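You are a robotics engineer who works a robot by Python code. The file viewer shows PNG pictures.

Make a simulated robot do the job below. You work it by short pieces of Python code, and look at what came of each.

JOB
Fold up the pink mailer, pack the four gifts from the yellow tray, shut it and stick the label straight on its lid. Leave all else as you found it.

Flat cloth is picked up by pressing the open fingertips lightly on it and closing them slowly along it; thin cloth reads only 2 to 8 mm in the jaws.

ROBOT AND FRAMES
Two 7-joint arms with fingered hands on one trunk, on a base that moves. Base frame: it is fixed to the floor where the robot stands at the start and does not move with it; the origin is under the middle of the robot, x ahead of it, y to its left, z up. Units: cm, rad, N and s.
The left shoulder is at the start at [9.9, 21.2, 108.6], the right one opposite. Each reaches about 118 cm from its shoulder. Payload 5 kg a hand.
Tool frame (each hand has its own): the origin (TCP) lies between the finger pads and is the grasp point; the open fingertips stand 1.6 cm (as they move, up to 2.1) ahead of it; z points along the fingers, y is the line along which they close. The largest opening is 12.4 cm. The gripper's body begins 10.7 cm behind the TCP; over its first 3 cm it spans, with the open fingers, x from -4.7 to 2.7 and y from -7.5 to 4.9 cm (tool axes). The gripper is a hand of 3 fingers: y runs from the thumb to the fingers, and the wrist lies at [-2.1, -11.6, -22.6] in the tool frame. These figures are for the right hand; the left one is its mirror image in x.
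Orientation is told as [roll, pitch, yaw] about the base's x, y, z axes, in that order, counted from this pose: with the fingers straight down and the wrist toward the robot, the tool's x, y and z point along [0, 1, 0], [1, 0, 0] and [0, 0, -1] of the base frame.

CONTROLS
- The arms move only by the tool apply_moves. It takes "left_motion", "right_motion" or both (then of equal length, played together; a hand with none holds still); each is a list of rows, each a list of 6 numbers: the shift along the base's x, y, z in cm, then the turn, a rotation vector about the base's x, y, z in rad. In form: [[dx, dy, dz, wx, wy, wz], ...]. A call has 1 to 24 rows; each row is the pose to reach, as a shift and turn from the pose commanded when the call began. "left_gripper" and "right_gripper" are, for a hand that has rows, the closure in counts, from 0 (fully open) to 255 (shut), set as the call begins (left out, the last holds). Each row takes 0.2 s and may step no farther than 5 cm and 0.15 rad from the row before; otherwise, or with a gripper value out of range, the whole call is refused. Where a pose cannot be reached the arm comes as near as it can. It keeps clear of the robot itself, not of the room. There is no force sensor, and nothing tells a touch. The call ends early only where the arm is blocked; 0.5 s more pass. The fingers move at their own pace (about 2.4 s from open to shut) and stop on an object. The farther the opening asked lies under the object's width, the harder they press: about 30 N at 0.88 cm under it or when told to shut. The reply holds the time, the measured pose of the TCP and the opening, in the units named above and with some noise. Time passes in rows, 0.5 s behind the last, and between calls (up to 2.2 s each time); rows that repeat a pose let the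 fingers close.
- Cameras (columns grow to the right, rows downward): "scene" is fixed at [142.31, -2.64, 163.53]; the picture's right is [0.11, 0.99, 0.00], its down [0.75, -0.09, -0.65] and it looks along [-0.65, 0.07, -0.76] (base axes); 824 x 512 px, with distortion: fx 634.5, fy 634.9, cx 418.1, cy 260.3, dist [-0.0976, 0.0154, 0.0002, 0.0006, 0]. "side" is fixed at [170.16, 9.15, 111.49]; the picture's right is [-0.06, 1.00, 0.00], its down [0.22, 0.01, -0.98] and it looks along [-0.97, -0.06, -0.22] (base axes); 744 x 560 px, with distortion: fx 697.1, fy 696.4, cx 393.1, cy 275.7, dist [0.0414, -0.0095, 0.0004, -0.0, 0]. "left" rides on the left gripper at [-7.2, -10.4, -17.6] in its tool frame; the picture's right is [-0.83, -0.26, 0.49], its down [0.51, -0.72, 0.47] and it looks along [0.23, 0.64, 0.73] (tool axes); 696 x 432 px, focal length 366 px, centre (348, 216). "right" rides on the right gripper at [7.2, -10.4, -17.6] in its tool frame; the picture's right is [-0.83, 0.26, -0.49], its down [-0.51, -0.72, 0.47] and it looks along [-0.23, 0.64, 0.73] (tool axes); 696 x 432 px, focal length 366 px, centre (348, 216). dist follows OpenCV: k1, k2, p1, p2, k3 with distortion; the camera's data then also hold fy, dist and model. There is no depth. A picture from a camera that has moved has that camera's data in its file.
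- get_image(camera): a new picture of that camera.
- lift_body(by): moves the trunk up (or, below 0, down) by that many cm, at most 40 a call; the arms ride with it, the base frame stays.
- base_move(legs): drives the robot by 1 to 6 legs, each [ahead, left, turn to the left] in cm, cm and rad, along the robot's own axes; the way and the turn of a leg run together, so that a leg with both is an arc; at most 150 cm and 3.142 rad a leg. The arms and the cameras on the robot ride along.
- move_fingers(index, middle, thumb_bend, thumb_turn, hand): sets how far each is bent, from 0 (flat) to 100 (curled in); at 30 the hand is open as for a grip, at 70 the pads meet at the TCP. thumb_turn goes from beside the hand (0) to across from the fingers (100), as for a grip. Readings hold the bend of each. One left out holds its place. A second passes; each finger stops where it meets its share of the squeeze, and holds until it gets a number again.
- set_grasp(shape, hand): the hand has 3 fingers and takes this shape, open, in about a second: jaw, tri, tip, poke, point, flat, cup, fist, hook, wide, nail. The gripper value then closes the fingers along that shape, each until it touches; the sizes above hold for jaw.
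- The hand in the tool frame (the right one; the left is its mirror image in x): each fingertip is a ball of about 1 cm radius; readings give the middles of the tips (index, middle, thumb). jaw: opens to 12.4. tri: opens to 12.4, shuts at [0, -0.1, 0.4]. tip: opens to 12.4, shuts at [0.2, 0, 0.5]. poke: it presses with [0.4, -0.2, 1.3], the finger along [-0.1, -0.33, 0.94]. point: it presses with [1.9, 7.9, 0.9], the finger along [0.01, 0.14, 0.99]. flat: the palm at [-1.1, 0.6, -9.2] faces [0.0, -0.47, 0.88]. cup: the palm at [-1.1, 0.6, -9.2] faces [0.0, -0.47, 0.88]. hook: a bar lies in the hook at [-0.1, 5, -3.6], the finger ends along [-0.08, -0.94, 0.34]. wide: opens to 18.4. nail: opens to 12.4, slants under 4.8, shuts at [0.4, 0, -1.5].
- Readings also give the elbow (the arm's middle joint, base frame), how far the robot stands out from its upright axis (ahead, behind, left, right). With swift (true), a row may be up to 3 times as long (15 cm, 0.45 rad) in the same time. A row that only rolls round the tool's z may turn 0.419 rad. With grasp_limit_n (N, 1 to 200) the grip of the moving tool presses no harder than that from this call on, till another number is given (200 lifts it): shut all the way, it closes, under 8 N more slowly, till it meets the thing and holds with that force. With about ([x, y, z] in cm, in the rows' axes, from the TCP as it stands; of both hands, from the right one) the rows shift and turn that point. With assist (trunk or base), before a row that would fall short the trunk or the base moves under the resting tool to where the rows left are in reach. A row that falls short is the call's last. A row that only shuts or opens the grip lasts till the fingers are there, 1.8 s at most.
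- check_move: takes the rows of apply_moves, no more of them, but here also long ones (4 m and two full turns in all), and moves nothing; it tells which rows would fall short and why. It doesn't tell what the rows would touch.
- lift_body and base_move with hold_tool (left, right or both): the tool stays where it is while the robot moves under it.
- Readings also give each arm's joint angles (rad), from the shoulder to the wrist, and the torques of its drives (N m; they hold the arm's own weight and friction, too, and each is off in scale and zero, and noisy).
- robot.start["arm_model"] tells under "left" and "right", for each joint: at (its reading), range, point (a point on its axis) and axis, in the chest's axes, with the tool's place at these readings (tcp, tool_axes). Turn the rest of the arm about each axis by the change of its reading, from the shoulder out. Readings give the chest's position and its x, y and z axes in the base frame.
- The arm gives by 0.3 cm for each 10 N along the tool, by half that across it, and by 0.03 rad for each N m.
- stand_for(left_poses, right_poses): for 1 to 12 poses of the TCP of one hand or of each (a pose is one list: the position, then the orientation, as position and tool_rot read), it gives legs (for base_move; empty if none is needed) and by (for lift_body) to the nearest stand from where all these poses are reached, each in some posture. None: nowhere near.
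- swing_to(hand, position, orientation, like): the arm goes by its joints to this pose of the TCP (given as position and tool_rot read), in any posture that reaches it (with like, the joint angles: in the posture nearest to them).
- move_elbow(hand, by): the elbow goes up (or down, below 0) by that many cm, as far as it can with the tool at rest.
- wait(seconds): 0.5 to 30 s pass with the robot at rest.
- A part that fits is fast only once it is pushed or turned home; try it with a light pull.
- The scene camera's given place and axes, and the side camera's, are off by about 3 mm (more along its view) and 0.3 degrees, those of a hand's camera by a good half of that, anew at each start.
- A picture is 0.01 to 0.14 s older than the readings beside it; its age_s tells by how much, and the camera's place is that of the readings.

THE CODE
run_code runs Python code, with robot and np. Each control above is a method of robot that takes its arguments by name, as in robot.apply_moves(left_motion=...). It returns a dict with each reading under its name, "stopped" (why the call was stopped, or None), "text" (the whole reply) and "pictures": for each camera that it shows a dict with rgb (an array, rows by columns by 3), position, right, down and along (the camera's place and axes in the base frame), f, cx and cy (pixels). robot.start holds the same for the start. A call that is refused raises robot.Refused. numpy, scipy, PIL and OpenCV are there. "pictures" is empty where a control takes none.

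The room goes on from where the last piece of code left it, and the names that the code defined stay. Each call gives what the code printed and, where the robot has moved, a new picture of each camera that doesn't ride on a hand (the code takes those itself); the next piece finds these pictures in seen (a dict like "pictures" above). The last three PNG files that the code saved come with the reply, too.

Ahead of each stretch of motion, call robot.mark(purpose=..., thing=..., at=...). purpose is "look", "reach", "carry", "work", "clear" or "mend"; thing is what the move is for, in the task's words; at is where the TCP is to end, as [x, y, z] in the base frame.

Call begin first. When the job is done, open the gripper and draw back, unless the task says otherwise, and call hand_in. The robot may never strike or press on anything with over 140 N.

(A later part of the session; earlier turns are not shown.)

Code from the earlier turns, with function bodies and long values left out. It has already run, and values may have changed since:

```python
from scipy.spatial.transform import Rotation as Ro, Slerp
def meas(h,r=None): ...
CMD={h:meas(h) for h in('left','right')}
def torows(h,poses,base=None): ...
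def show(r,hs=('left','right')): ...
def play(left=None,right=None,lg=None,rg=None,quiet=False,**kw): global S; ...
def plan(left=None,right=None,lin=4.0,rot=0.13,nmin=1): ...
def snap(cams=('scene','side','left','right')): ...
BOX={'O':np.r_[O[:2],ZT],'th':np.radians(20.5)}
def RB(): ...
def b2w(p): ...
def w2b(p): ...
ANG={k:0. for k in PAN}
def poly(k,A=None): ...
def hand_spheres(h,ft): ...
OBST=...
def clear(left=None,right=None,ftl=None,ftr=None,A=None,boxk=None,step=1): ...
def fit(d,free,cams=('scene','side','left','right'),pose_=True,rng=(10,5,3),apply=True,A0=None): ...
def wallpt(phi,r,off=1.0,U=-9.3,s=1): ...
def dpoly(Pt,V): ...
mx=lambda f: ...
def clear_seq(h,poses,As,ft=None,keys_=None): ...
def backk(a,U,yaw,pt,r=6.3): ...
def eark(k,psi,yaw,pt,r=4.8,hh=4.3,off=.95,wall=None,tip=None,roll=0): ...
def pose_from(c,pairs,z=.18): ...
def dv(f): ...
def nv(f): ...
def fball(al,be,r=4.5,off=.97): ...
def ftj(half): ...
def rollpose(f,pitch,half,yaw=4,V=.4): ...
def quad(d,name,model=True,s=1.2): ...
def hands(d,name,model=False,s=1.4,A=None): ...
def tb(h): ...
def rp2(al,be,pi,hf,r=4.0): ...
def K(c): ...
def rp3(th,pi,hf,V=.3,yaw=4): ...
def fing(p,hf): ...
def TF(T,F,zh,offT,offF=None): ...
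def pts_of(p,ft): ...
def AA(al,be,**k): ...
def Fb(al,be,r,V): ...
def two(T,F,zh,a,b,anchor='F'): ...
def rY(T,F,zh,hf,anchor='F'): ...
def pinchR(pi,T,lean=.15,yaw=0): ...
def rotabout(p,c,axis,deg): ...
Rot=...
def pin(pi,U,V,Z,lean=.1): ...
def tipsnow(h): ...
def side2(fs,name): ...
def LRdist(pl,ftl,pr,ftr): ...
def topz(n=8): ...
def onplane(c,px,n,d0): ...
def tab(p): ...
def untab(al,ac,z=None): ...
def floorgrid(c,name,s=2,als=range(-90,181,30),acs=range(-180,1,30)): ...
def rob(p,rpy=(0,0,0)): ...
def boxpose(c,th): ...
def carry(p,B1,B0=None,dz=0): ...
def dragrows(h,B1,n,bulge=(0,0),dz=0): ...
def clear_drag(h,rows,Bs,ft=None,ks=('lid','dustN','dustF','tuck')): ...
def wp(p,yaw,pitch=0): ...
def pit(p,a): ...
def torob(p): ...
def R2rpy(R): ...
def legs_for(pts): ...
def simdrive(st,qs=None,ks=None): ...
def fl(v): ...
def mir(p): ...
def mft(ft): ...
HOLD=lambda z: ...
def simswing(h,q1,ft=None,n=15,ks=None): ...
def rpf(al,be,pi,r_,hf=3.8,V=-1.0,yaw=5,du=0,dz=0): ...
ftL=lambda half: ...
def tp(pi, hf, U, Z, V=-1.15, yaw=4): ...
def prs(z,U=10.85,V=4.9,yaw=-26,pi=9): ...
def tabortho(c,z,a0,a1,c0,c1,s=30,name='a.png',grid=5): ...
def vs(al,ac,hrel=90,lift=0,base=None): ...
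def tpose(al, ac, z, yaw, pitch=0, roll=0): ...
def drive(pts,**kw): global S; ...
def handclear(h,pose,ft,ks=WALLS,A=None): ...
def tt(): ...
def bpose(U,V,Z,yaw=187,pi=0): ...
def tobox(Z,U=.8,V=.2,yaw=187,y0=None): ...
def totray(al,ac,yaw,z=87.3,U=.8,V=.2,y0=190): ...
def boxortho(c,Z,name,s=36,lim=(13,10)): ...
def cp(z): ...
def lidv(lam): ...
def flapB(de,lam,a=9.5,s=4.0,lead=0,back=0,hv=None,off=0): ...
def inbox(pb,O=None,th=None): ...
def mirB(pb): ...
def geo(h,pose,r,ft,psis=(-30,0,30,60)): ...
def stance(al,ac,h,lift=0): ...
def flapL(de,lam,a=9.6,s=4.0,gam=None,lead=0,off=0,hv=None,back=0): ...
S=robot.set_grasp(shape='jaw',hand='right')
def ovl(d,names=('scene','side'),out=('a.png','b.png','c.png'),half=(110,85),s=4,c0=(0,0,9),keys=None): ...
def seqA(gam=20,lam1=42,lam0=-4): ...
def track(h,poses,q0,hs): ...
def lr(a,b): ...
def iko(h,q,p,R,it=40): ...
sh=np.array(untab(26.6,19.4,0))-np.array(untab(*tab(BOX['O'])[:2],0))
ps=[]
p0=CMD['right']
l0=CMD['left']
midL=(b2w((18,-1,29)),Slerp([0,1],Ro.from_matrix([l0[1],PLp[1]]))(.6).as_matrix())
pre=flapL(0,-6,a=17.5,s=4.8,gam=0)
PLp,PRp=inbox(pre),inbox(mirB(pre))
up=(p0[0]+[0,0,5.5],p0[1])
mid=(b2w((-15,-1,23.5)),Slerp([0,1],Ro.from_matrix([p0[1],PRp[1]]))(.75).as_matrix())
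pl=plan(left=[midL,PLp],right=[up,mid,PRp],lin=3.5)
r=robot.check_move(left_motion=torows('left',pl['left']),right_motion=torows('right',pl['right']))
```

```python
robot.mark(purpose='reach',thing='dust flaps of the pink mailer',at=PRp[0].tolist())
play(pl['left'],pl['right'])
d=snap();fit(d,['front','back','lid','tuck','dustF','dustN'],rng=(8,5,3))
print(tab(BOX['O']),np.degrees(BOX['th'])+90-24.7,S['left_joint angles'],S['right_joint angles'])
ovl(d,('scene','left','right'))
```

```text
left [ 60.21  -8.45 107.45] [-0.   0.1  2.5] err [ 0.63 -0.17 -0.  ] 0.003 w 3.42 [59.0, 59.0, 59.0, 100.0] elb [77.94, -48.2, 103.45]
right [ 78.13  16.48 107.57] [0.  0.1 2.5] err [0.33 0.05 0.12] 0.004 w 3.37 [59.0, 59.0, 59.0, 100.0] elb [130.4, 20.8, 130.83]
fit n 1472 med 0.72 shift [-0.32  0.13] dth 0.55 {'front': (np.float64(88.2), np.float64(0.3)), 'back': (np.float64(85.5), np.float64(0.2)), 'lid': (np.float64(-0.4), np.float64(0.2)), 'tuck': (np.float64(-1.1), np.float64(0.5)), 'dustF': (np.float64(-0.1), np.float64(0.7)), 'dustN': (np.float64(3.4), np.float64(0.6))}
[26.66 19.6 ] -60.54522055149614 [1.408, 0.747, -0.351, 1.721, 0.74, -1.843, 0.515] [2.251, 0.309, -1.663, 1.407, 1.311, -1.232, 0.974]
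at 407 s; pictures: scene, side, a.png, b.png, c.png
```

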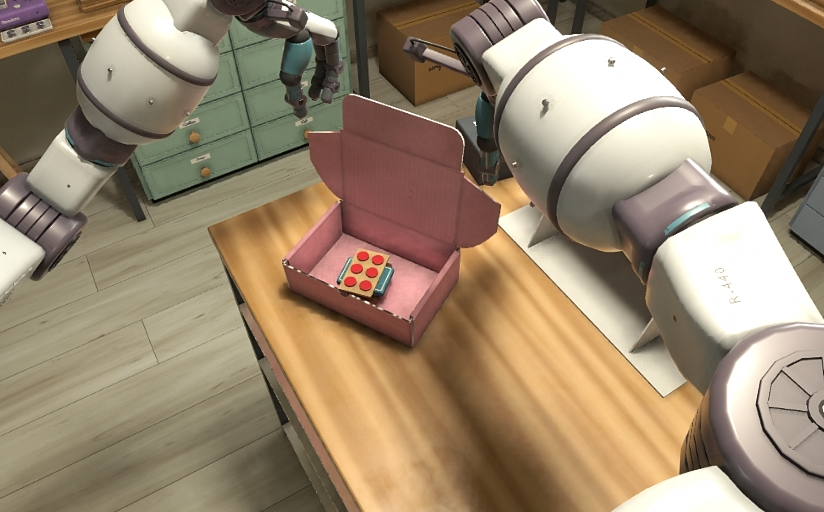

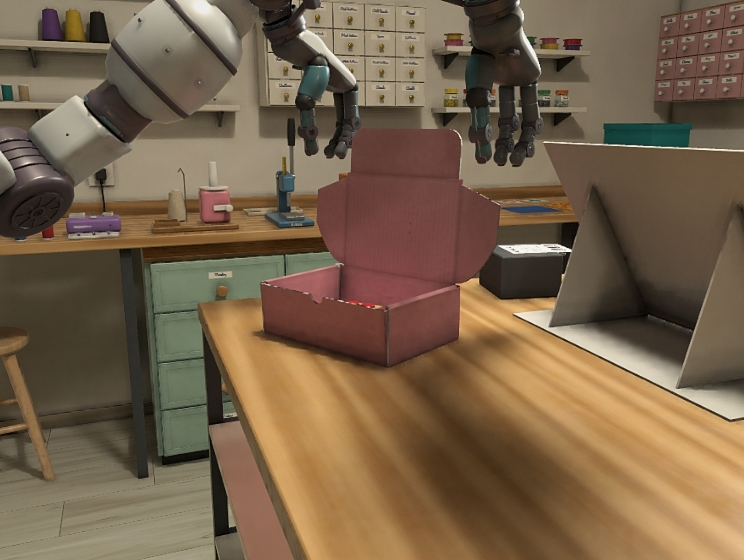

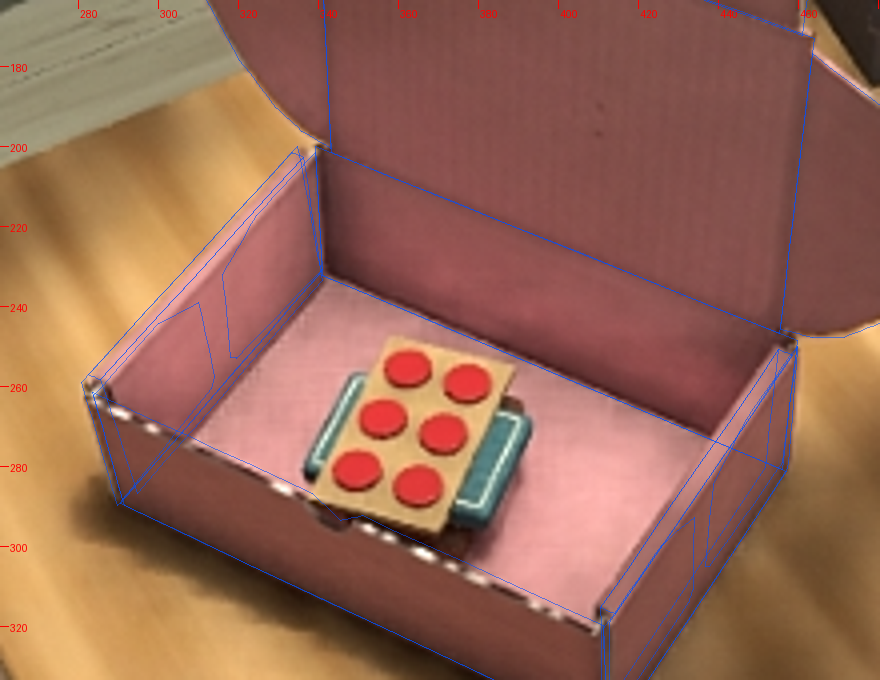

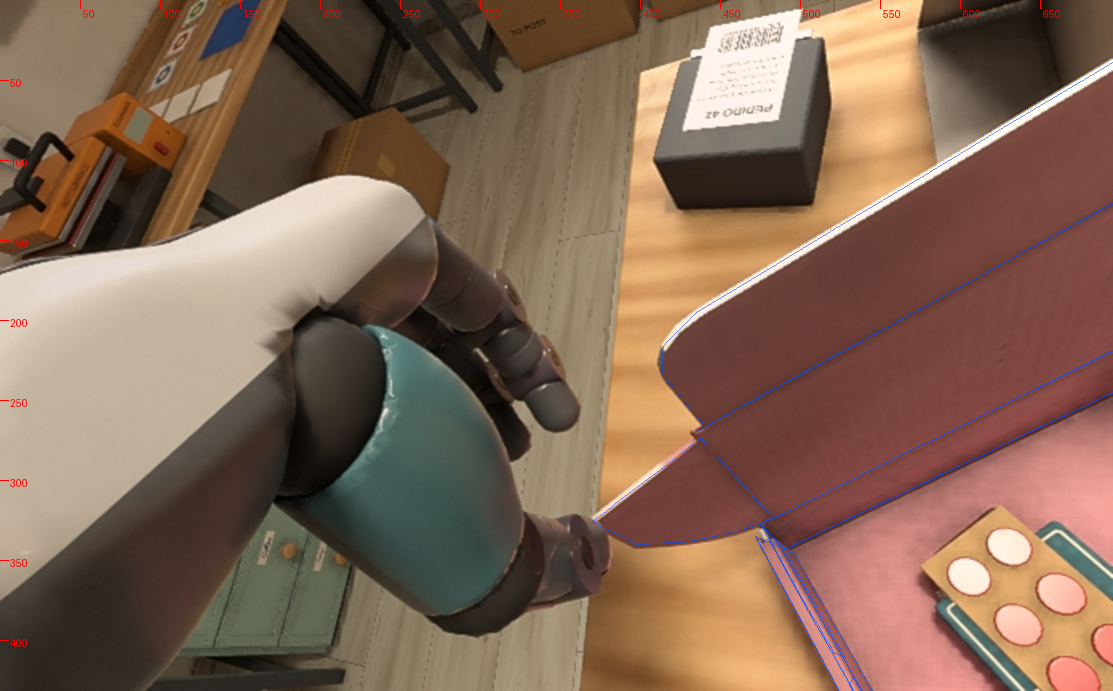

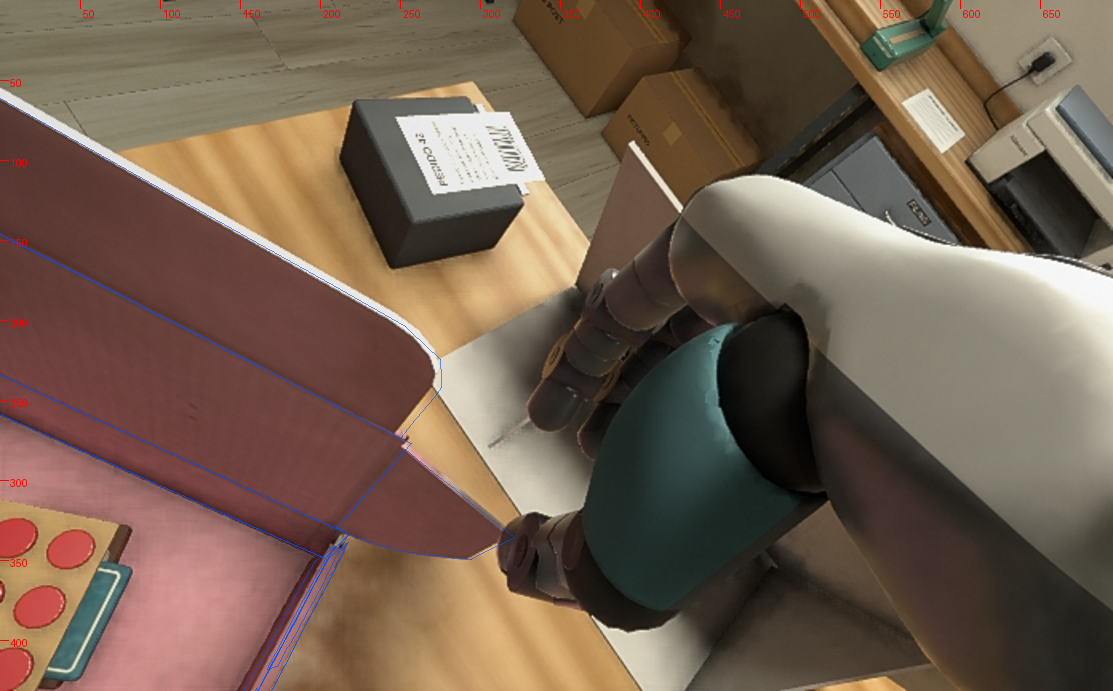

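```python
HV=-7.95
print(poly('lid')[:4].round(2))
def AA(de,lam): 
    A=dict(ANG);A.update(dustF=de,dustN=de,lid=lam+(90-ANG['back']),tuck=0);return A
for gam in (20,24):
    L=seqA(gam,44,-4.9)[1:];PL_=[inbox(p) for p in L];PR_=[inbox(mirB(p)) for p in L]
    r=robot.check_move(left_motion=torows('left',PL_),right_motion=torows('right',PR_));print(gam,r['text'][:700])
    tl=track('left',[CMD['left']]+PL_,S['left_joint angles'],hand_spheres('left',ftL(1.1)))
    tr=track('right',[CMD['right']]+PR_,S['right_joint angles'],hand_spheres('right',ftj(1.1)))
    for a,b in list(zip(tl,tr))[1::2]: 
        o={}
        for nm,bb in(('l',a[2]),('r',b[2])):
            for k,Vs in OBST.items():
                dd=np.min([dpoly(bb[:,:3],V) for V in Vs],0)-bb[:,3]
                if dd.min()<5:o[nm+k]=round(float(dd.min()),1)
        print(a[0].round(1),'%.3f'%a[1],b[0].round(1),'%.3f'%b[1],lr(a[2],b[2]),o)
    for de,lam in((0,-4.9),(45,-4.9),(92,-4.9),(92,44)):
        print(de,lam,handclear('left',inbox(flapL(de,lam,gam=gam*de/92)),ftL(1.1),ks=['lid','tuck','dustF','inF','front'],A=AA(de,lam)))
```

```text
[[-10.55  -7.98   7.48]
 [ 10.55  -7.98   7.48]
 [ 10.55  -9.21  21.88]
 [-10.55  -9.21  21.88]]
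20 every row is in reach
left fingertips at the last pose, as now bent (base frame): [[74.3, -15.4, 98.9], [75.7, -16.3, 97.3], [78.8, -12.3, 100.0]]
right fingertips at the last pose, as now bent (base frame): [[88.9, 5.9, 98.8], [90.3, 4.7, 97.1], [87.4, 0.7, 99.7]]
[ 1.3  0.8 -0.4  1.8  0.7 -1.7  0.6] 0.001 [ 2.2  0.3 -1.7  1.5  1.2 -1.2  1.1] 0.001 (11.3, 'cam', 'cam') {}
[ 1.3  0.7 -0.4  1.8  0.5 -2.   0.9] 0.001 [ 2.2  0.2 -1.7  1.4  1.2 -1.4  1.4] 0.001 (4.9, 'cam', 'cam') {}
[ 1.6  0.9 -0.9  1.7  0.9 -2.   1.5] 0.000 [ 2.2  0.2 -1.7  1.3  1.3 -1.6  1.7] 0.000 (3.1, 'cam', 'cam') {}
[ 1.9  0.9 -1.2  1.6  1.2 -2.   2. ] 0.001 [ 2.2  0.1 -1.7  1.2  1.4 -1.8  2.1] 0.000 (4.3, 'wrist', 'wrist') {}
[ 1.9  0.9 -1.3  1.6  1.4 -2.   2.5] 0.000 [ 2.1  0.1 -1.6  1.2  1.5 -1.8  2.4] 0.000 (3.2, 'wrist', 'wrist') {}
[ 1.9  1.  -1.3  1.9  1.1 -1.8  2.7] 0.001 [ 2.2  0.2 -1.7  1.6  1.3 -1.6  2.8] 0.000 (3.2, 'wrist', 'wrist') {}
[ 1.8  1.1 -1.4  2.2  0.8 -1.7  2.9] 0.001 [ 1.9  0.3 -1.6  1.9  0.8 -1.7  3. ] 0.000 (3.2, 'wrist', 'wrist') {}
[ 1.6  1.2 -1.2  2.4  0.6 -1.8  3. ] 0.001 [ 1.8  0.3 -1.4  2.1  0.5 -1.9  3. ] 0.001 (3.2, 'wrist', 'wrist') {}
0 -4.9 [('dustF', (-0.1, 'index')), ('lid', (2.2, 'index')), ('tuck', (2.5, 'palm')), ('inF', (8.9, 'index')), ('front', (17.3, 'thumb'))]
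45 -4.9 [('dustF', (-0.1, 'index')), ('lid', (2.2, 'index')), ('tuck', (2.5, 'thumb')), ('inF', (8.5, 'index')), ('front', (15.4, 'thumb'))]
92 -4.9 [('dustF', (-0.4, 'thumb')), ('tuck', (1.9, 'thumb')), ('lid', (2.2, 'index')), ('inF', (8.2, 'index')), ('front', (13.4, 'middle'))]
92 44 [('dustF', (-0.4, 'thumb')), ('inF', (1.5, 'middle')), ('tuck', (1.8, 'thumb')), ('lid', (2.2, 'index')), ('front', (4.7, 'middle'))]
24 every row is in reach
left fingertips at the last pose, as now bent (base frame): [[74.2, -15.2, 98.8], [75.7, -16.2, 97.1], [78.9, -12.5, 100.1]]
right fingertips at the last pose, as now bent (base frame): [[88.7, 5.9, 98.7], [90.1, 4.7, 97.0], [87.5, 0.6, 99.9]]
[ 1.3  0.8 -0.4  1.8  0.7 -1.7  0.6] 0.001 [ 2.2  0.3 -1.7  1.5  1.2 -1.2  1.1] 0.001 (11.3, 'cam', 'cam') {}
[ 1.3  0.7 -0.4  1.7  0.5 -2.   0.9] 0.001 [ 2.2  0.2 -1.7  1.4  1.3 -1.4  1.4] 0.001 (5.2, 'cam', 'cam') {}
[ 1.6  0.9 -0.9  1.7  0.9 -2.   1.5] 0.000 [ 2.2  0.2 -1.7  1.3  1.4 -1.6  1.7] 0.000 (4.1, 'cam', 'cam') {}
[ 1.8  0.9 -1.2  1.6  1.2 -2.   2. ] 0.000 [ 2.2  0.1 -1.7  1.2  1.5 -1.7  2.1] 0.000 (6.8, 'wrist', 'wrist') {}
[ 1.9  0.9 -1.2  1.6  1.4 -2.   2.4] 0.000 [ 2.1  0.1 -1.6  1.2  1.6 -1.8  2.4] 0.000 (6.8, 'wrist', 'wrist') {}
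[ 1.8  1.  -1.2  1.9  1.1 -1.8  2.6] 0.001 [ 2.1  0.3 -1.7  1.6  1.3 -1.6  2.8] 0.000 (6.8, 'wrist', 'wrist') {}
[ 1.7  1.2 -1.3  2.2  0.8 -1.6  2.9] 0.000 [ 1.9  0.3 -1.6  1.9  0.8 -1.7  3. ] 0.000 (6.8, 'wrist', 'wrist') {}
[ 1.6  1.2 -1.2  2.4  0.6 -1.7  3. ] 0.001 [ 1.8  0.4 -1.4  2.1  0.6 -1.8  3. ] 0.001 (6.8, 'wrist', 'wrist') {}
0 -4.9 [('dustF', (-0.1, 'index')), ('lid', (2.2, 'index')), ('tuck', (2.5, 'palm')), ('inF', (8.9, 'index')), ('front', (17.3, 'thumb'))]
45 -4.9 [('dustF', (-0.1, 'index')), ('lid', (2.2, 'index')), ('tuck', (2.4, 'thumb')), ('inF', (8.5, 'index')), ('front', (15.4, 'thumb'))]
92 -4.9 [('dustF', (-0.6, 'thumb')), ('tuck', (2.1, 'thumb')), ('lid', (2.2, 'index')), ('inF', (8.2, 'index')), ('front', (13.4, 'middle'))]
92 44 [('dustF', (-0.6, 'thumb')), ('inF', (1.5, 'middle')), ('tuck', (2.1, 'thumb')), ('lid', (2.2, 'index')), ('front', (4.7, 'middle'))]
at 407 s; pictures: scene, side
```

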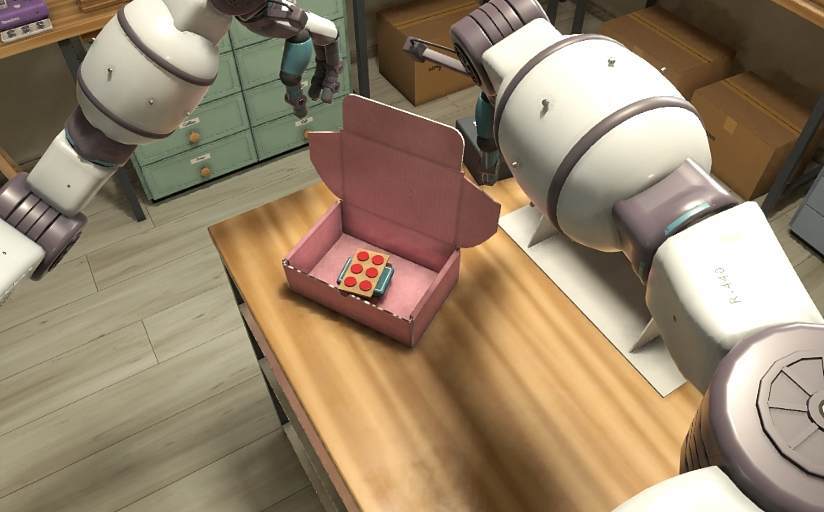

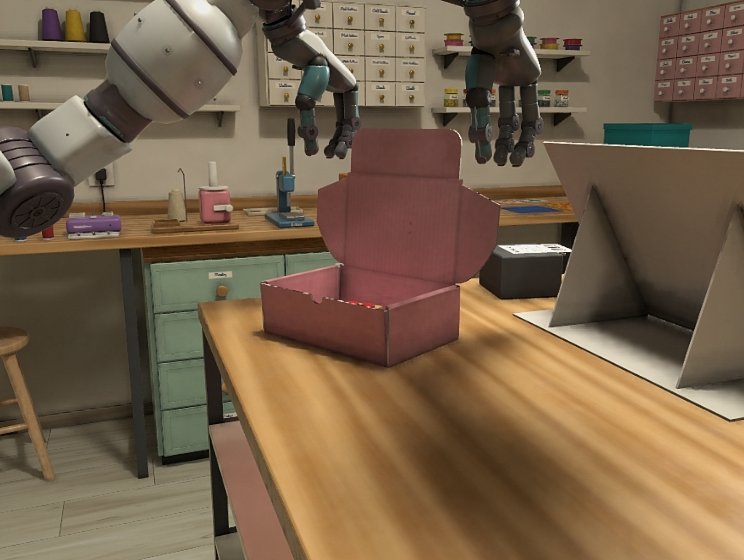

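```python
def sh_(p,e): return (p[0]-e,p[1])
EL=meas('left')[0]-CMD['left'][0];ER=meas('right')[0]-CMD['right'][0];print(EL@RB(),ER@RB())
EL=EL*.8;ER=ER*.7
aG=10.2;lam0=-4.9
gL=sh_(inbox(flapL(0,lam0,a=aG,gam=0)),EL);gR=sh_(inbox(mirB(flapL(2,lam0,a=aG,gam=0))),ER)
hL=sh_(inbox(flapL(0,lam0,a=14,gam=0)),EL);hR=sh_(inbox(mirB(flapL(2,lam0,a=14,gam=0))),ER)
robot.mark(purpose='reach',thing='dust flaps of the pink mailer',at=gR[0].tolist())
play(left=[hL,gL],right=[hR,gR])
print(tb('left'),tb('right'))
print(pts_of(inbox(flapL(0,lam0,a=aG,gam=0)),ftL(2.9)))
```

```text
[-0.23  0.61 -0.  ] [-0.23  0.24  0.12]
left [ 61.05  -8.23 100.23] [-0.    0.09  2.51] err [ 0.52 -0.31  0.02] 0.008 w 3.42 [59.0, 59.0, 59.0, 100.0] elb [80.19, -50.59, 99.5]
right [ 78.2   15.61 100.08] [0.   0.09 2.48] err [ 0.25  0.2  -0.06] 0.005 w 3.37 [59.0, 59.0, 59.0, 100.0] elb [130.24, 20.9, 127.15]
[[ 13.89 -11.37  17.44]
 [ 16.23 -11.42  17.35]
 [ 14.69  -5.91  18.02]] [[-13.89 -11.38  17.26]
 [-16.38 -11.38  17.23]
 [-14.57  -6.    17.8 ]]
[[ 13.7  -11.66  17.37]
 [ 16.15 -11.66  17.39]
 [ 14.55  -5.89  17.98]]
at 408 s; pictures: scene, side
```

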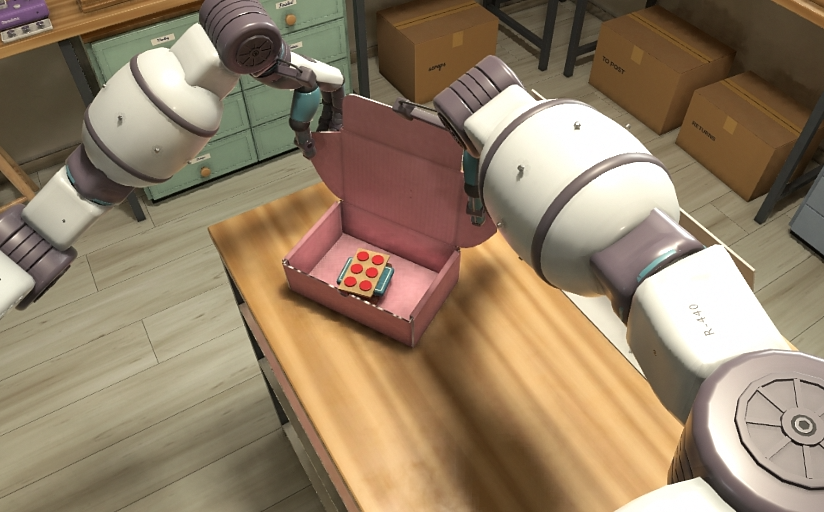

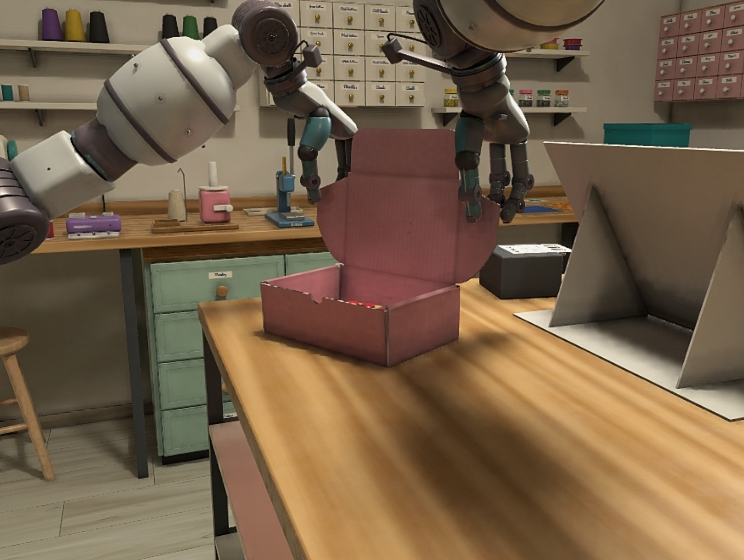

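```python
sG=3.6
gL=sh_(inbox(flapL(0,lam0,a=aG,s=sG,gam=0)),EL);gR=sh_(inbox(mirB(flapL(2,lam0,a=aG,s=sG,gam=0))),ER)
play(left=[gL,gL],right=[gR,gR],lg=255,rg=255,grasp_limit_n=200)
print(tb('left'),tb('right'))
d=snap();ovl(d,('left','right'))
```

```text
left [ 61.37  -7.73 100.23] [-0.    0.09  2.51] err [ 0.6  -0.13  0.02] 0.008 w 2.0 [64.0, 65.0, 62.0, 100.0] elb [79.89, -50.29, 99.63]
right [ 77.86  15.27 100.09] [0.   0.09 2.48] err [ 0.15  0.17 -0.05] 0.005 w 1.77 [64.0, 65.0, 64.0, 100.0] elb [129.67, 20.79, 127.11]
[[ 13.27 -10.63  17.47]
 [ 15.63 -10.48  17.49]
 [ 13.98  -6.73  17.99]] [[-13.39 -10.79  17.27]
 [-15.78 -10.46  17.32]
 [-14.16  -6.86  17.76]]
at 410 s; pictures: scene, side, a.png, b.png
```

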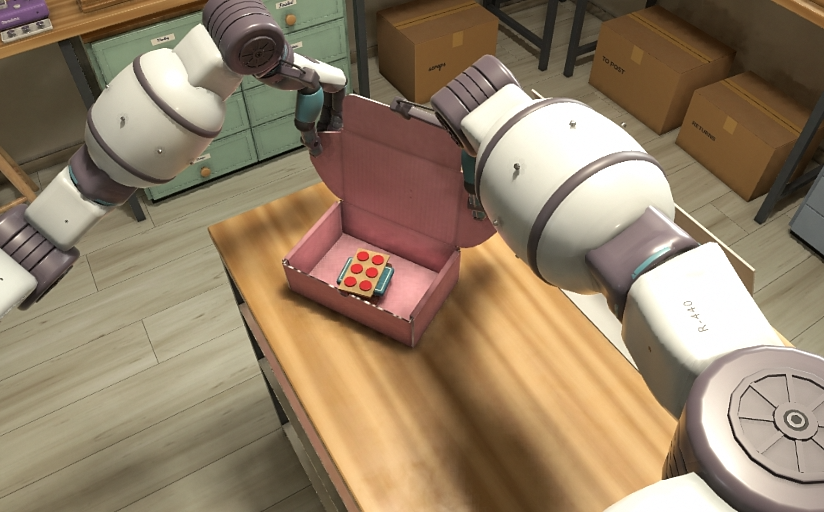

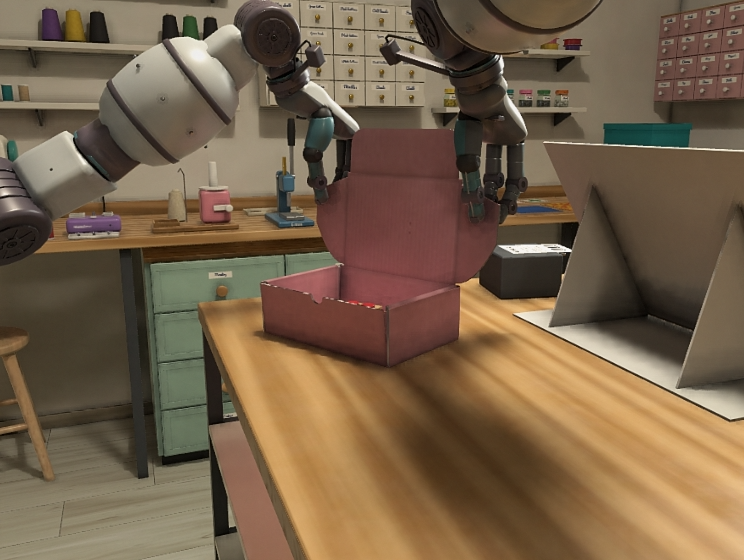

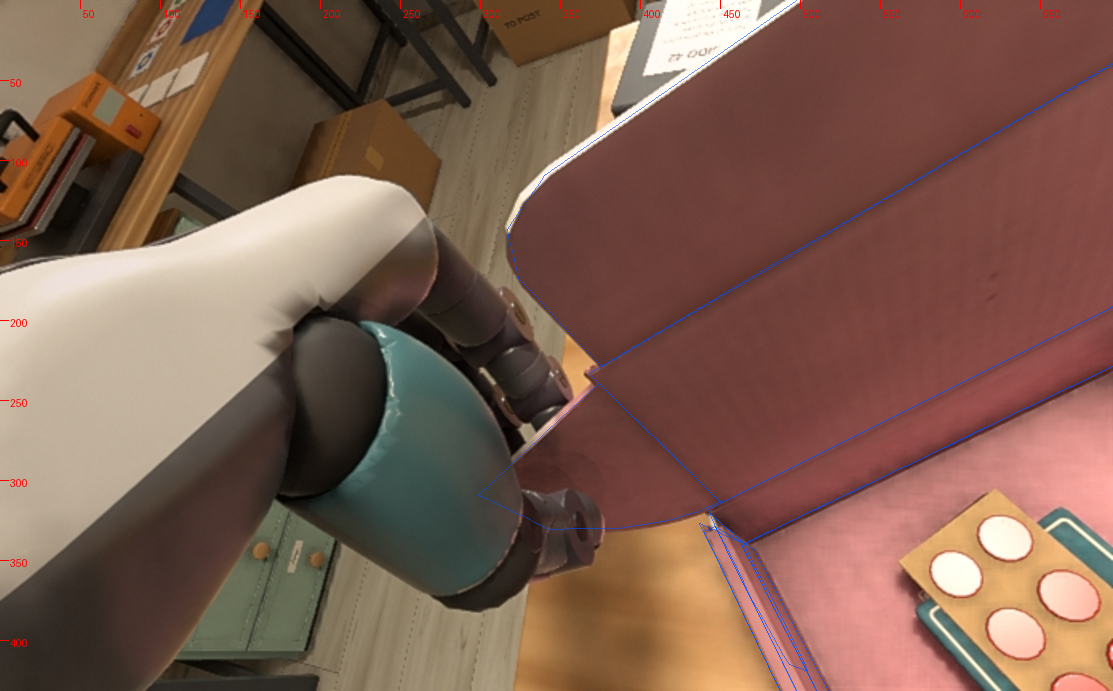

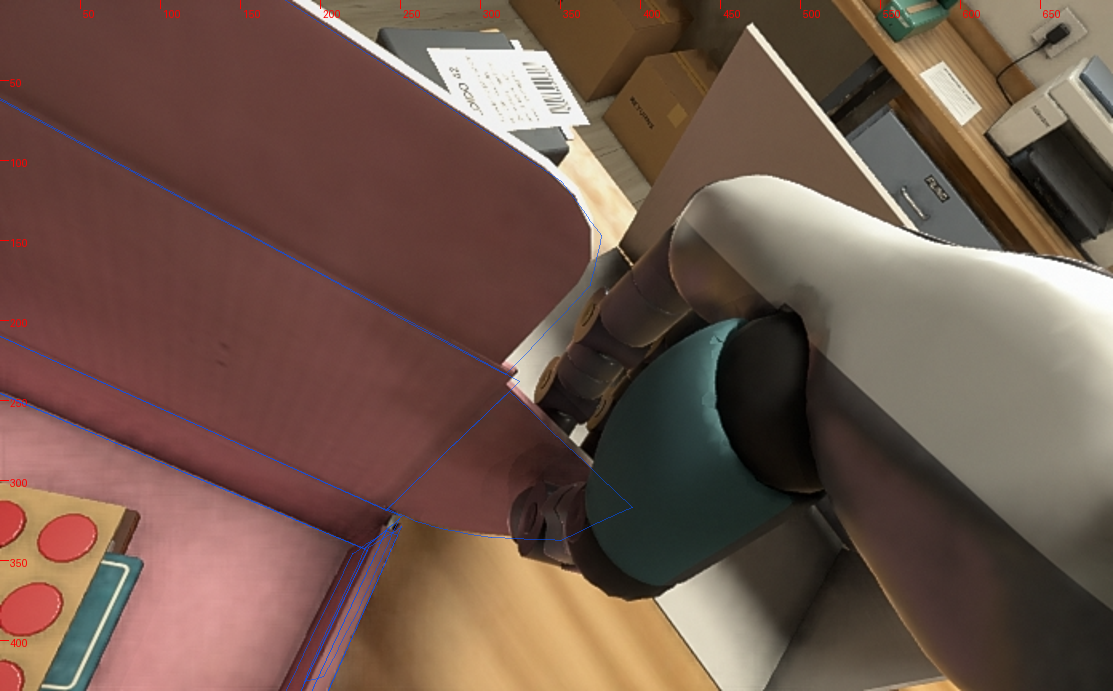

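```python
tl_,tr_=tipsnow('left'),tipsnow('right');print(tl_,tr_)
ok=abs(tl_[2,1]-tl_[0,1])<2.5 and abs(tr_[2,1]-tr_[0,1])<2.5
print(ok)
GAM=21
def both(de,lam,**k):
    k.setdefault('a',aG);k.setdefault('s',sG);k.setdefault('gam',GAM*min(1,de/92));pb=flapL(de,lam,**k);return sh_(inbox(pb),EL),sh_(inbox(mirB(pb)),ER)
if ok:
    ps=[both(de,lam0) for de in np.linspace(0,90,16)[1:]]
    r=robot.check_move(left_motion=torows('left',[p[0] for p in ps]),right_motion=torows('right',[p[1] for p in ps]));print(r['text'][:100])
    if r['text'].startswith('every row'):
        robot.mark(purpose='work',thing='dust flaps of the pink mailer (fold in)',at=ps[-1][1][0].tolist())
        play([p[0] for p in ps],[p[1] for p in ps])
        print(tb('left'),tb('right'),S['left_joint angles'],S['right_joint angles'])
        ANG.update(dustF=85,dustN=85)
        d=snap();fit(d,['back','lid','dustF','dustN'],rng=(10,5,3));ovl(d,('side','left','right'))
```

```text
[[13.3  -9.8  17.6 ]
 [15.69 -9.68 17.6 ]
 [14.15 -7.22 18.  ]] [[-13.28  -9.88  17.3 ]
 [-15.74  -9.56  17.4 ]
 [-14.1   -7.39  17.7 ]]
False
at 410 s; pictures: scene, side
```

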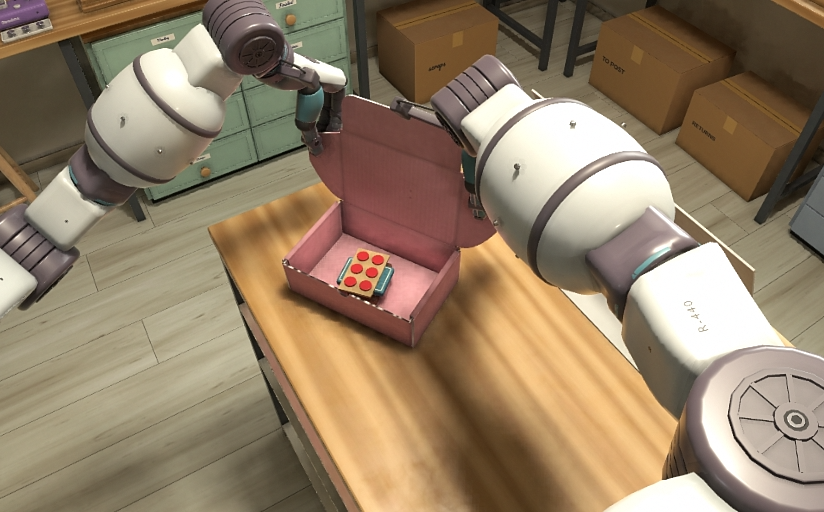

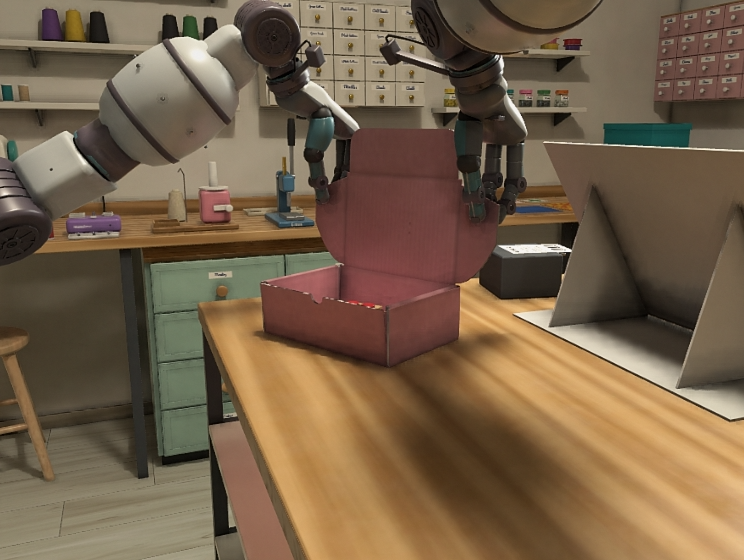

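```python
ps=[both(de,lam0) for de in np.r_[2,4,np.linspace(8,90,14)]]
r=robot.check_move(left_motion=torows('left',[p[0] for p in ps]),right_motion=torows('right',[p[1] for p in ps]));print(r['text'][:100])
if r['text'].startswith('every row'):
    robot.mark(purpose='work',thing='dust flaps of the pink mailer (fold in)',at=ps[-1][1][0].tolist())
    play([p[0] for p in ps],[p[1] for p in ps])
    print(tb('left'),tb('right'),S['left_joint angles'],S['right_joint angles'])
    ANG.update(dustF=85,dustN=85)
    d=snap();fit(d,['back','lid','dustF','dustN'],rng=(10,5,3));ovl(d,('side','left','right'))
```

```text
every row is in reach
left fingertips at the last pose, as now bent (base frame): [[65.2, -7.3, 99.7
left [ 66.27  -7.19 100.52] [ 0.09  0.35 -2.17] err [ 0.58 -0.28  0.03] 0.013 w 0.02 [70.0, 71.0, 69.0, 100.0] elb [73.8, -48.07, 119.06]
right [ 78.64  10.5  100.19] [-0.08  0.34  0.91] err [ 0.14  0.22 -0.22] 0.015 w 0.0 [71.0, 71.0, 69.0, 100.0] elb [120.48, 13.8, 126.29]
[[11.17 -5.76 17.74]
 [11.29 -3.62 17.98]
 [ 9.52 -5.13 18.54]] [[-11.26  -6.56  17.48]
 [-11.06  -3.63  17.65]
 [ -9.49  -5.56  18.24]] [1.909, 0.873, -1.288, 1.583, 1.337, -2.016, 2.405] [2.143, 0.066, -1.648, 1.131, 1.536, -1.819, 2.4]
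fit n 1314 med 0.73 shift [-0.54  0.44] dth 2.14 {'back': (np.float64(81.5), np.float64(0.2)), 'lid': (np.float64(3.4), np.float64(0.3)), 'dustF': (np.float64(86.1), np.float64(0.6)), 'dustN': (np.float64(97.8), np.float64(0.6))}
at 414 s; pictures: scene, side, a.png, b.png, c.png
```

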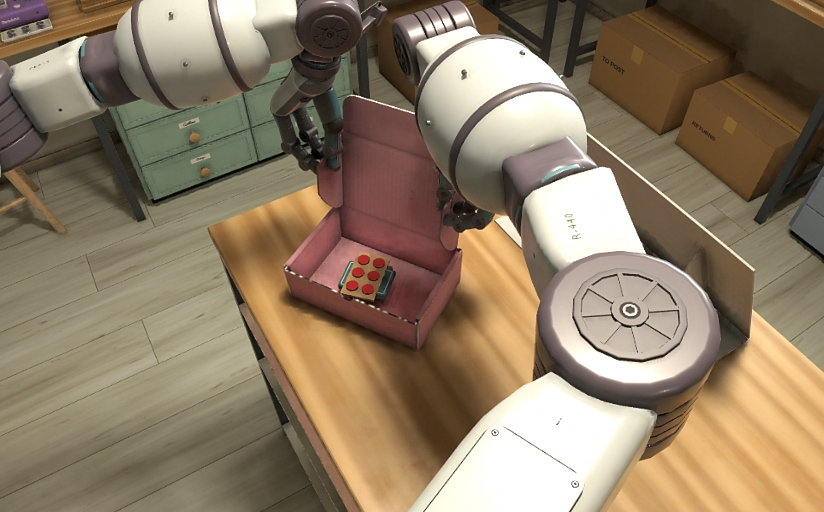

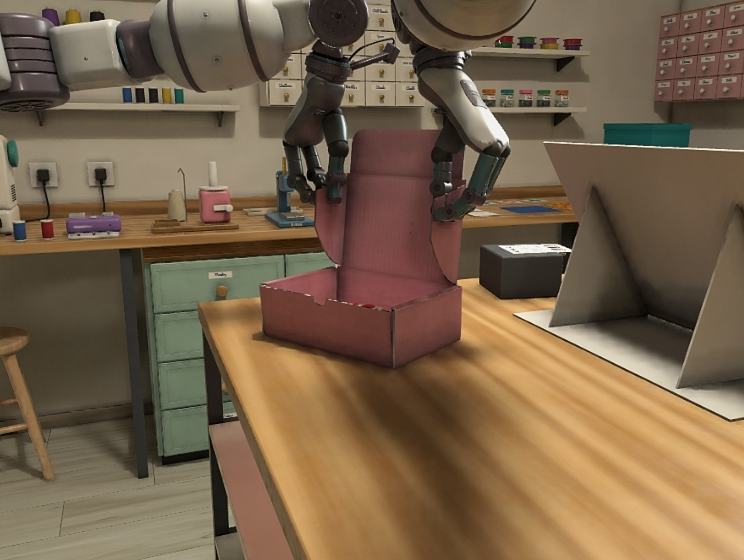

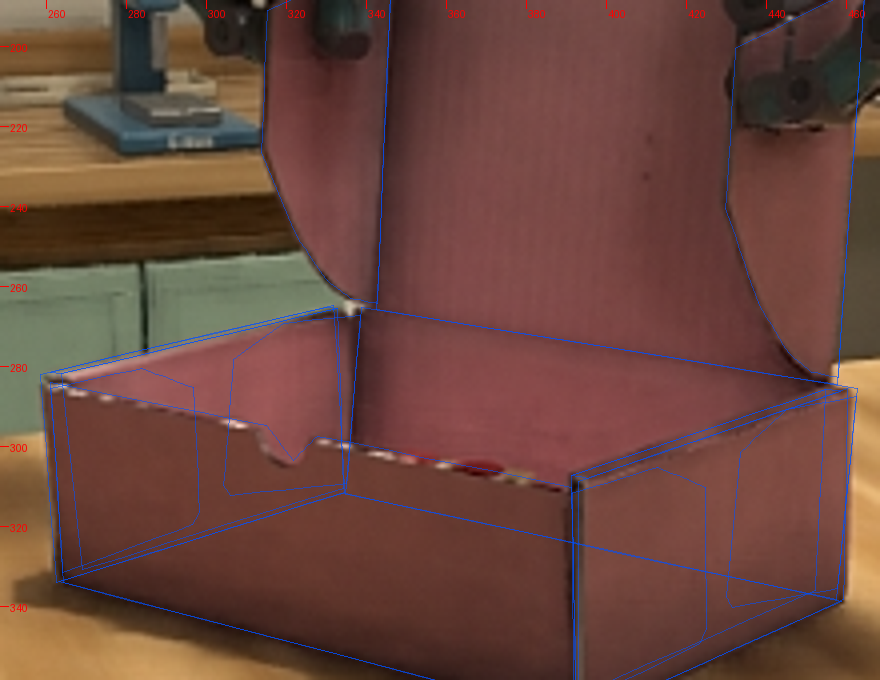

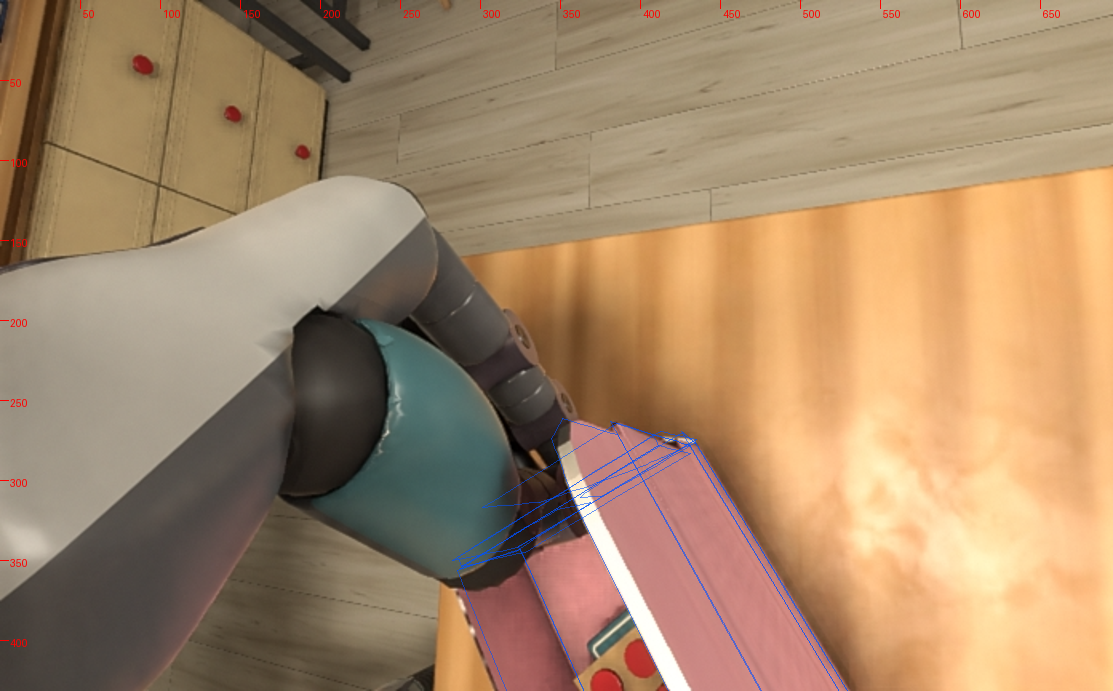

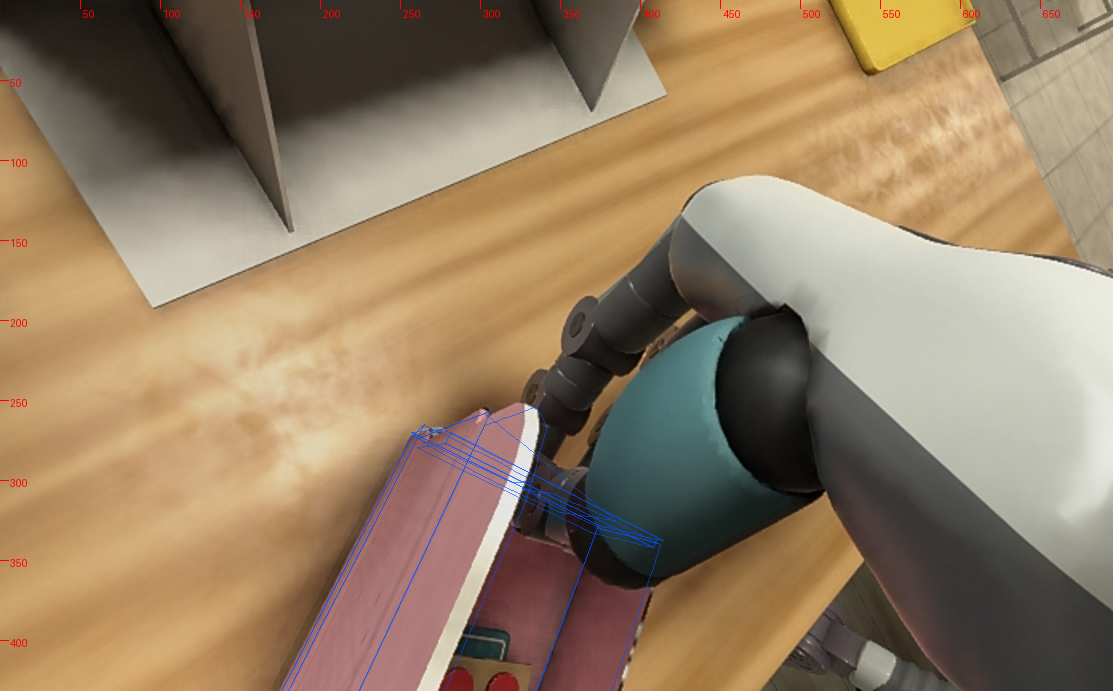

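```python
print(tb('left'),tb('right'),poly('lid')[:4].round(2))
L0,R0=CMD['left'],CMD['right'];lamA=ANG['lid']-(90-ANG['back']);print(lamA)
H0=np.array([0,poly('lid')[0,1],7.48]);BX0=dict(O=BOX['O'].copy(),th=BOX['th'])
def lidmove(lam,dU=(0,0),dv=0,dz=0):
    out=[];Rb=Rot.from_euler('z',BX0['th']).as_matrix();c=BX0['O']+Rb@H0
    Rr=Rot.from_rotvec(Rb@np.array([-1.,0,0])*np.radians(lam-lamA)).as_matrix()
    for p,du in zip((L0,R0),dU): out.append((c+Rr@(p[0]-c)+Rb@np.array([du,dv,dz]),Rr@p[1]))
    return out
ps=[lidmove(lamA+(16-lamA)*t,(-.6*t,-.25*t),.4*t,-.12*t) for t in np.linspace(0,1,5)[1:]]
print([w2b(p[0]).round(2) for p in ps[-1]])
r=robot.check_move(left_motion=torows('left',[p[0] for p in ps]),right_motion=torows('right',[p[1] for p in ps]));print(r['text'][:100])
if r['text'].startswith('every row'):
    robot.mark(purpose='work',thing='lid of the pink mailer (tip forward, flaps inside)',at=ps[-1][1][0].tolist())
    play([p[0] for p in ps],[p[1] for p in ps])
    ANG.update(dustF=92,dustN=95,back=85,lid=20)
    d=snap();fit(d,['back','lid','dustF','dustN'],rng=(10,5,3));ovl(d,('side','scene','right'))
    print(tb('left'),tb('right'),S['left_joint angles'],S['right_joint angles'])
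```

```text
[[11.47 -6.64 17.74]
 [11.67 -4.5  17.98]
 [ 9.85 -5.95 18.54]] [[-10.97  -6.6   17.48]
 [-10.67  -3.68  17.65]
 [ -9.17  -5.66  18.24]] [[-10.55  -8.49   7.42]
 [ 10.55  -8.49   7.42]
 [ 10.55  -9.78  21.81]
 [-10.55  -9.78  21.81]]
-5.095669798851656
[array([10.59, -2.42, 16.87]), array([-10.47,  -1.41,  16.38])]
every row is in reach
left fingertips at the last pose, as now bent (base frame): [[69.2, -8.7, 98.6
Traceback (most recent call last):
  File "code7", line 40, in play
    if not quiet: show(S,[h for h,ps in(('left',left),('right',right)) if ps])
                  ~~~~^^^^^^^^^^^^^^^^^^^^^^^^^^^^^^^^^^^^^^^^^^^^^^^^^^^^^^^^
  File "code7", line 23, in show
    p,R=meas(h,r);print(h,p,R2rpy(R),'err',p-CMD[h][0],'%.3f'%ang(R,CMD[h][1]),'w',r[h+'_gripper_width'],r[h+'_bend'],'elb',r[h+'_elbow'])
        ~~~~^^^^^
  File "code5", line 11, in meas
    return np.array(r[h+'_position'],float),rpy2R(r[h+'_tool_rot'])
                                            ~~~~~^^^^^^^^^^^^^^^^^^
  File "code5", line 6, in rpy2R
    def rpy2R(e): return Ro.from_euler('xyz',e).as_matrix()@R0
                         ~~~~~~~~~~~~~~~~~~~~~~~~~~~~~~~~~~^~~
ValueError: setting an array element with a sequence. The requested array has an inhomogeneous shape after 2 dimensions. The detected shape was (2, 3) + inhomogeneous part.
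at 415 s; pictures: scene, side
```

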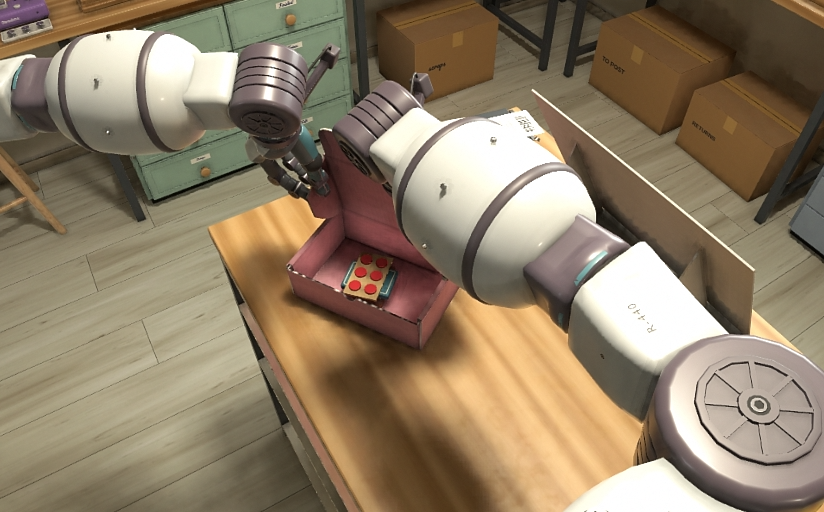

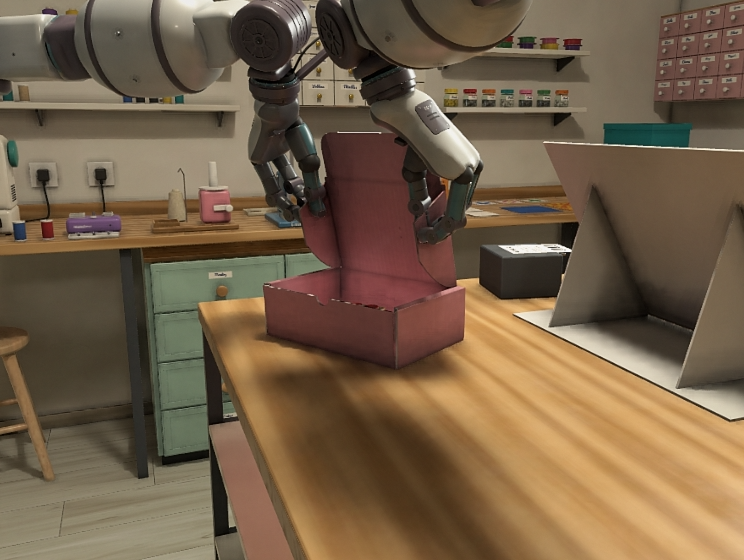

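```python
HL0,HR0=L0,R0
R0=np.array([[0,1,0],[1,0,0],[0,0,-1.]])
def lidmove(lam,dU=(0,0),dv=0,dz=0):
    out=[];Rb=Rot.from_euler('z',BX0['th']).as_matrix();c=BX0['O']+Rb@H0
    Rr=Rot.from_rotvec(Rb@np.array([-1.,0,0])*np.radians(lam-lamA)).as_matrix()
    for p,du in zip((HL0,HR0),dU): out.append((c+Rr@(p[0]-c)+Rb@np.array([du,dv,dz]),Rr@p[1]))
    return out
show(S)
ANG.update(dustF=92,dustN=95,back=85,lid=20)
d=snap();fit(d,['back','lid','dustF','dustN'],rng=(10,5,3));ovl(d,('side','scene','right'))
print(tb('left'),tb('right'),S['left_joint angles'],S['right_joint angles'])
```

```text
left [70.13 -8.99 98.99] [-0.31  0.32 -2.3 ] err [ 0.61 -0.25  0.02] 0.010 w 0.02 [70.0, 71.0, 69.0, 100.0] elb [74.43, -55.62, 120.22]
right [82.41  8.32 98.55] [0.31 0.35 1.05] err [0.36 0.11 0.07] 0.013 w 0.0 [71.0, 71.0, 68.0, 100.0] elb [127.96, 19.67, 125.99]
fit n 1046 med 0.74 shift [-0.58 -0.26] dth -0.63 {'back': (np.float64(88.1), np.float64(0.3)), 'lid': (np.float64(17.0), np.float64(0.3)), 'dustF': (np.float64(87.2), np.float64(0.7)), 'dustN': (np.float64(104.0), np.float64(0.9))}
[[11.44 -2.24 16.49]
 [11.51 -0.19 15.9 ]
 [ 9.8  -1.33 16.99]] [[-10.61  -2.07  16.22]
 [-10.43   0.51  15.59]
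 [ -8.78  -1.25  16.63]] [1.97, 1.035, -1.452, 1.977, 1.15, -1.785, 2.707] [2.15, 0.257, -1.684, 1.628, 1.278, -1.627, 2.782]
at 415 s; pictures: a.png, b.png, c.png
```

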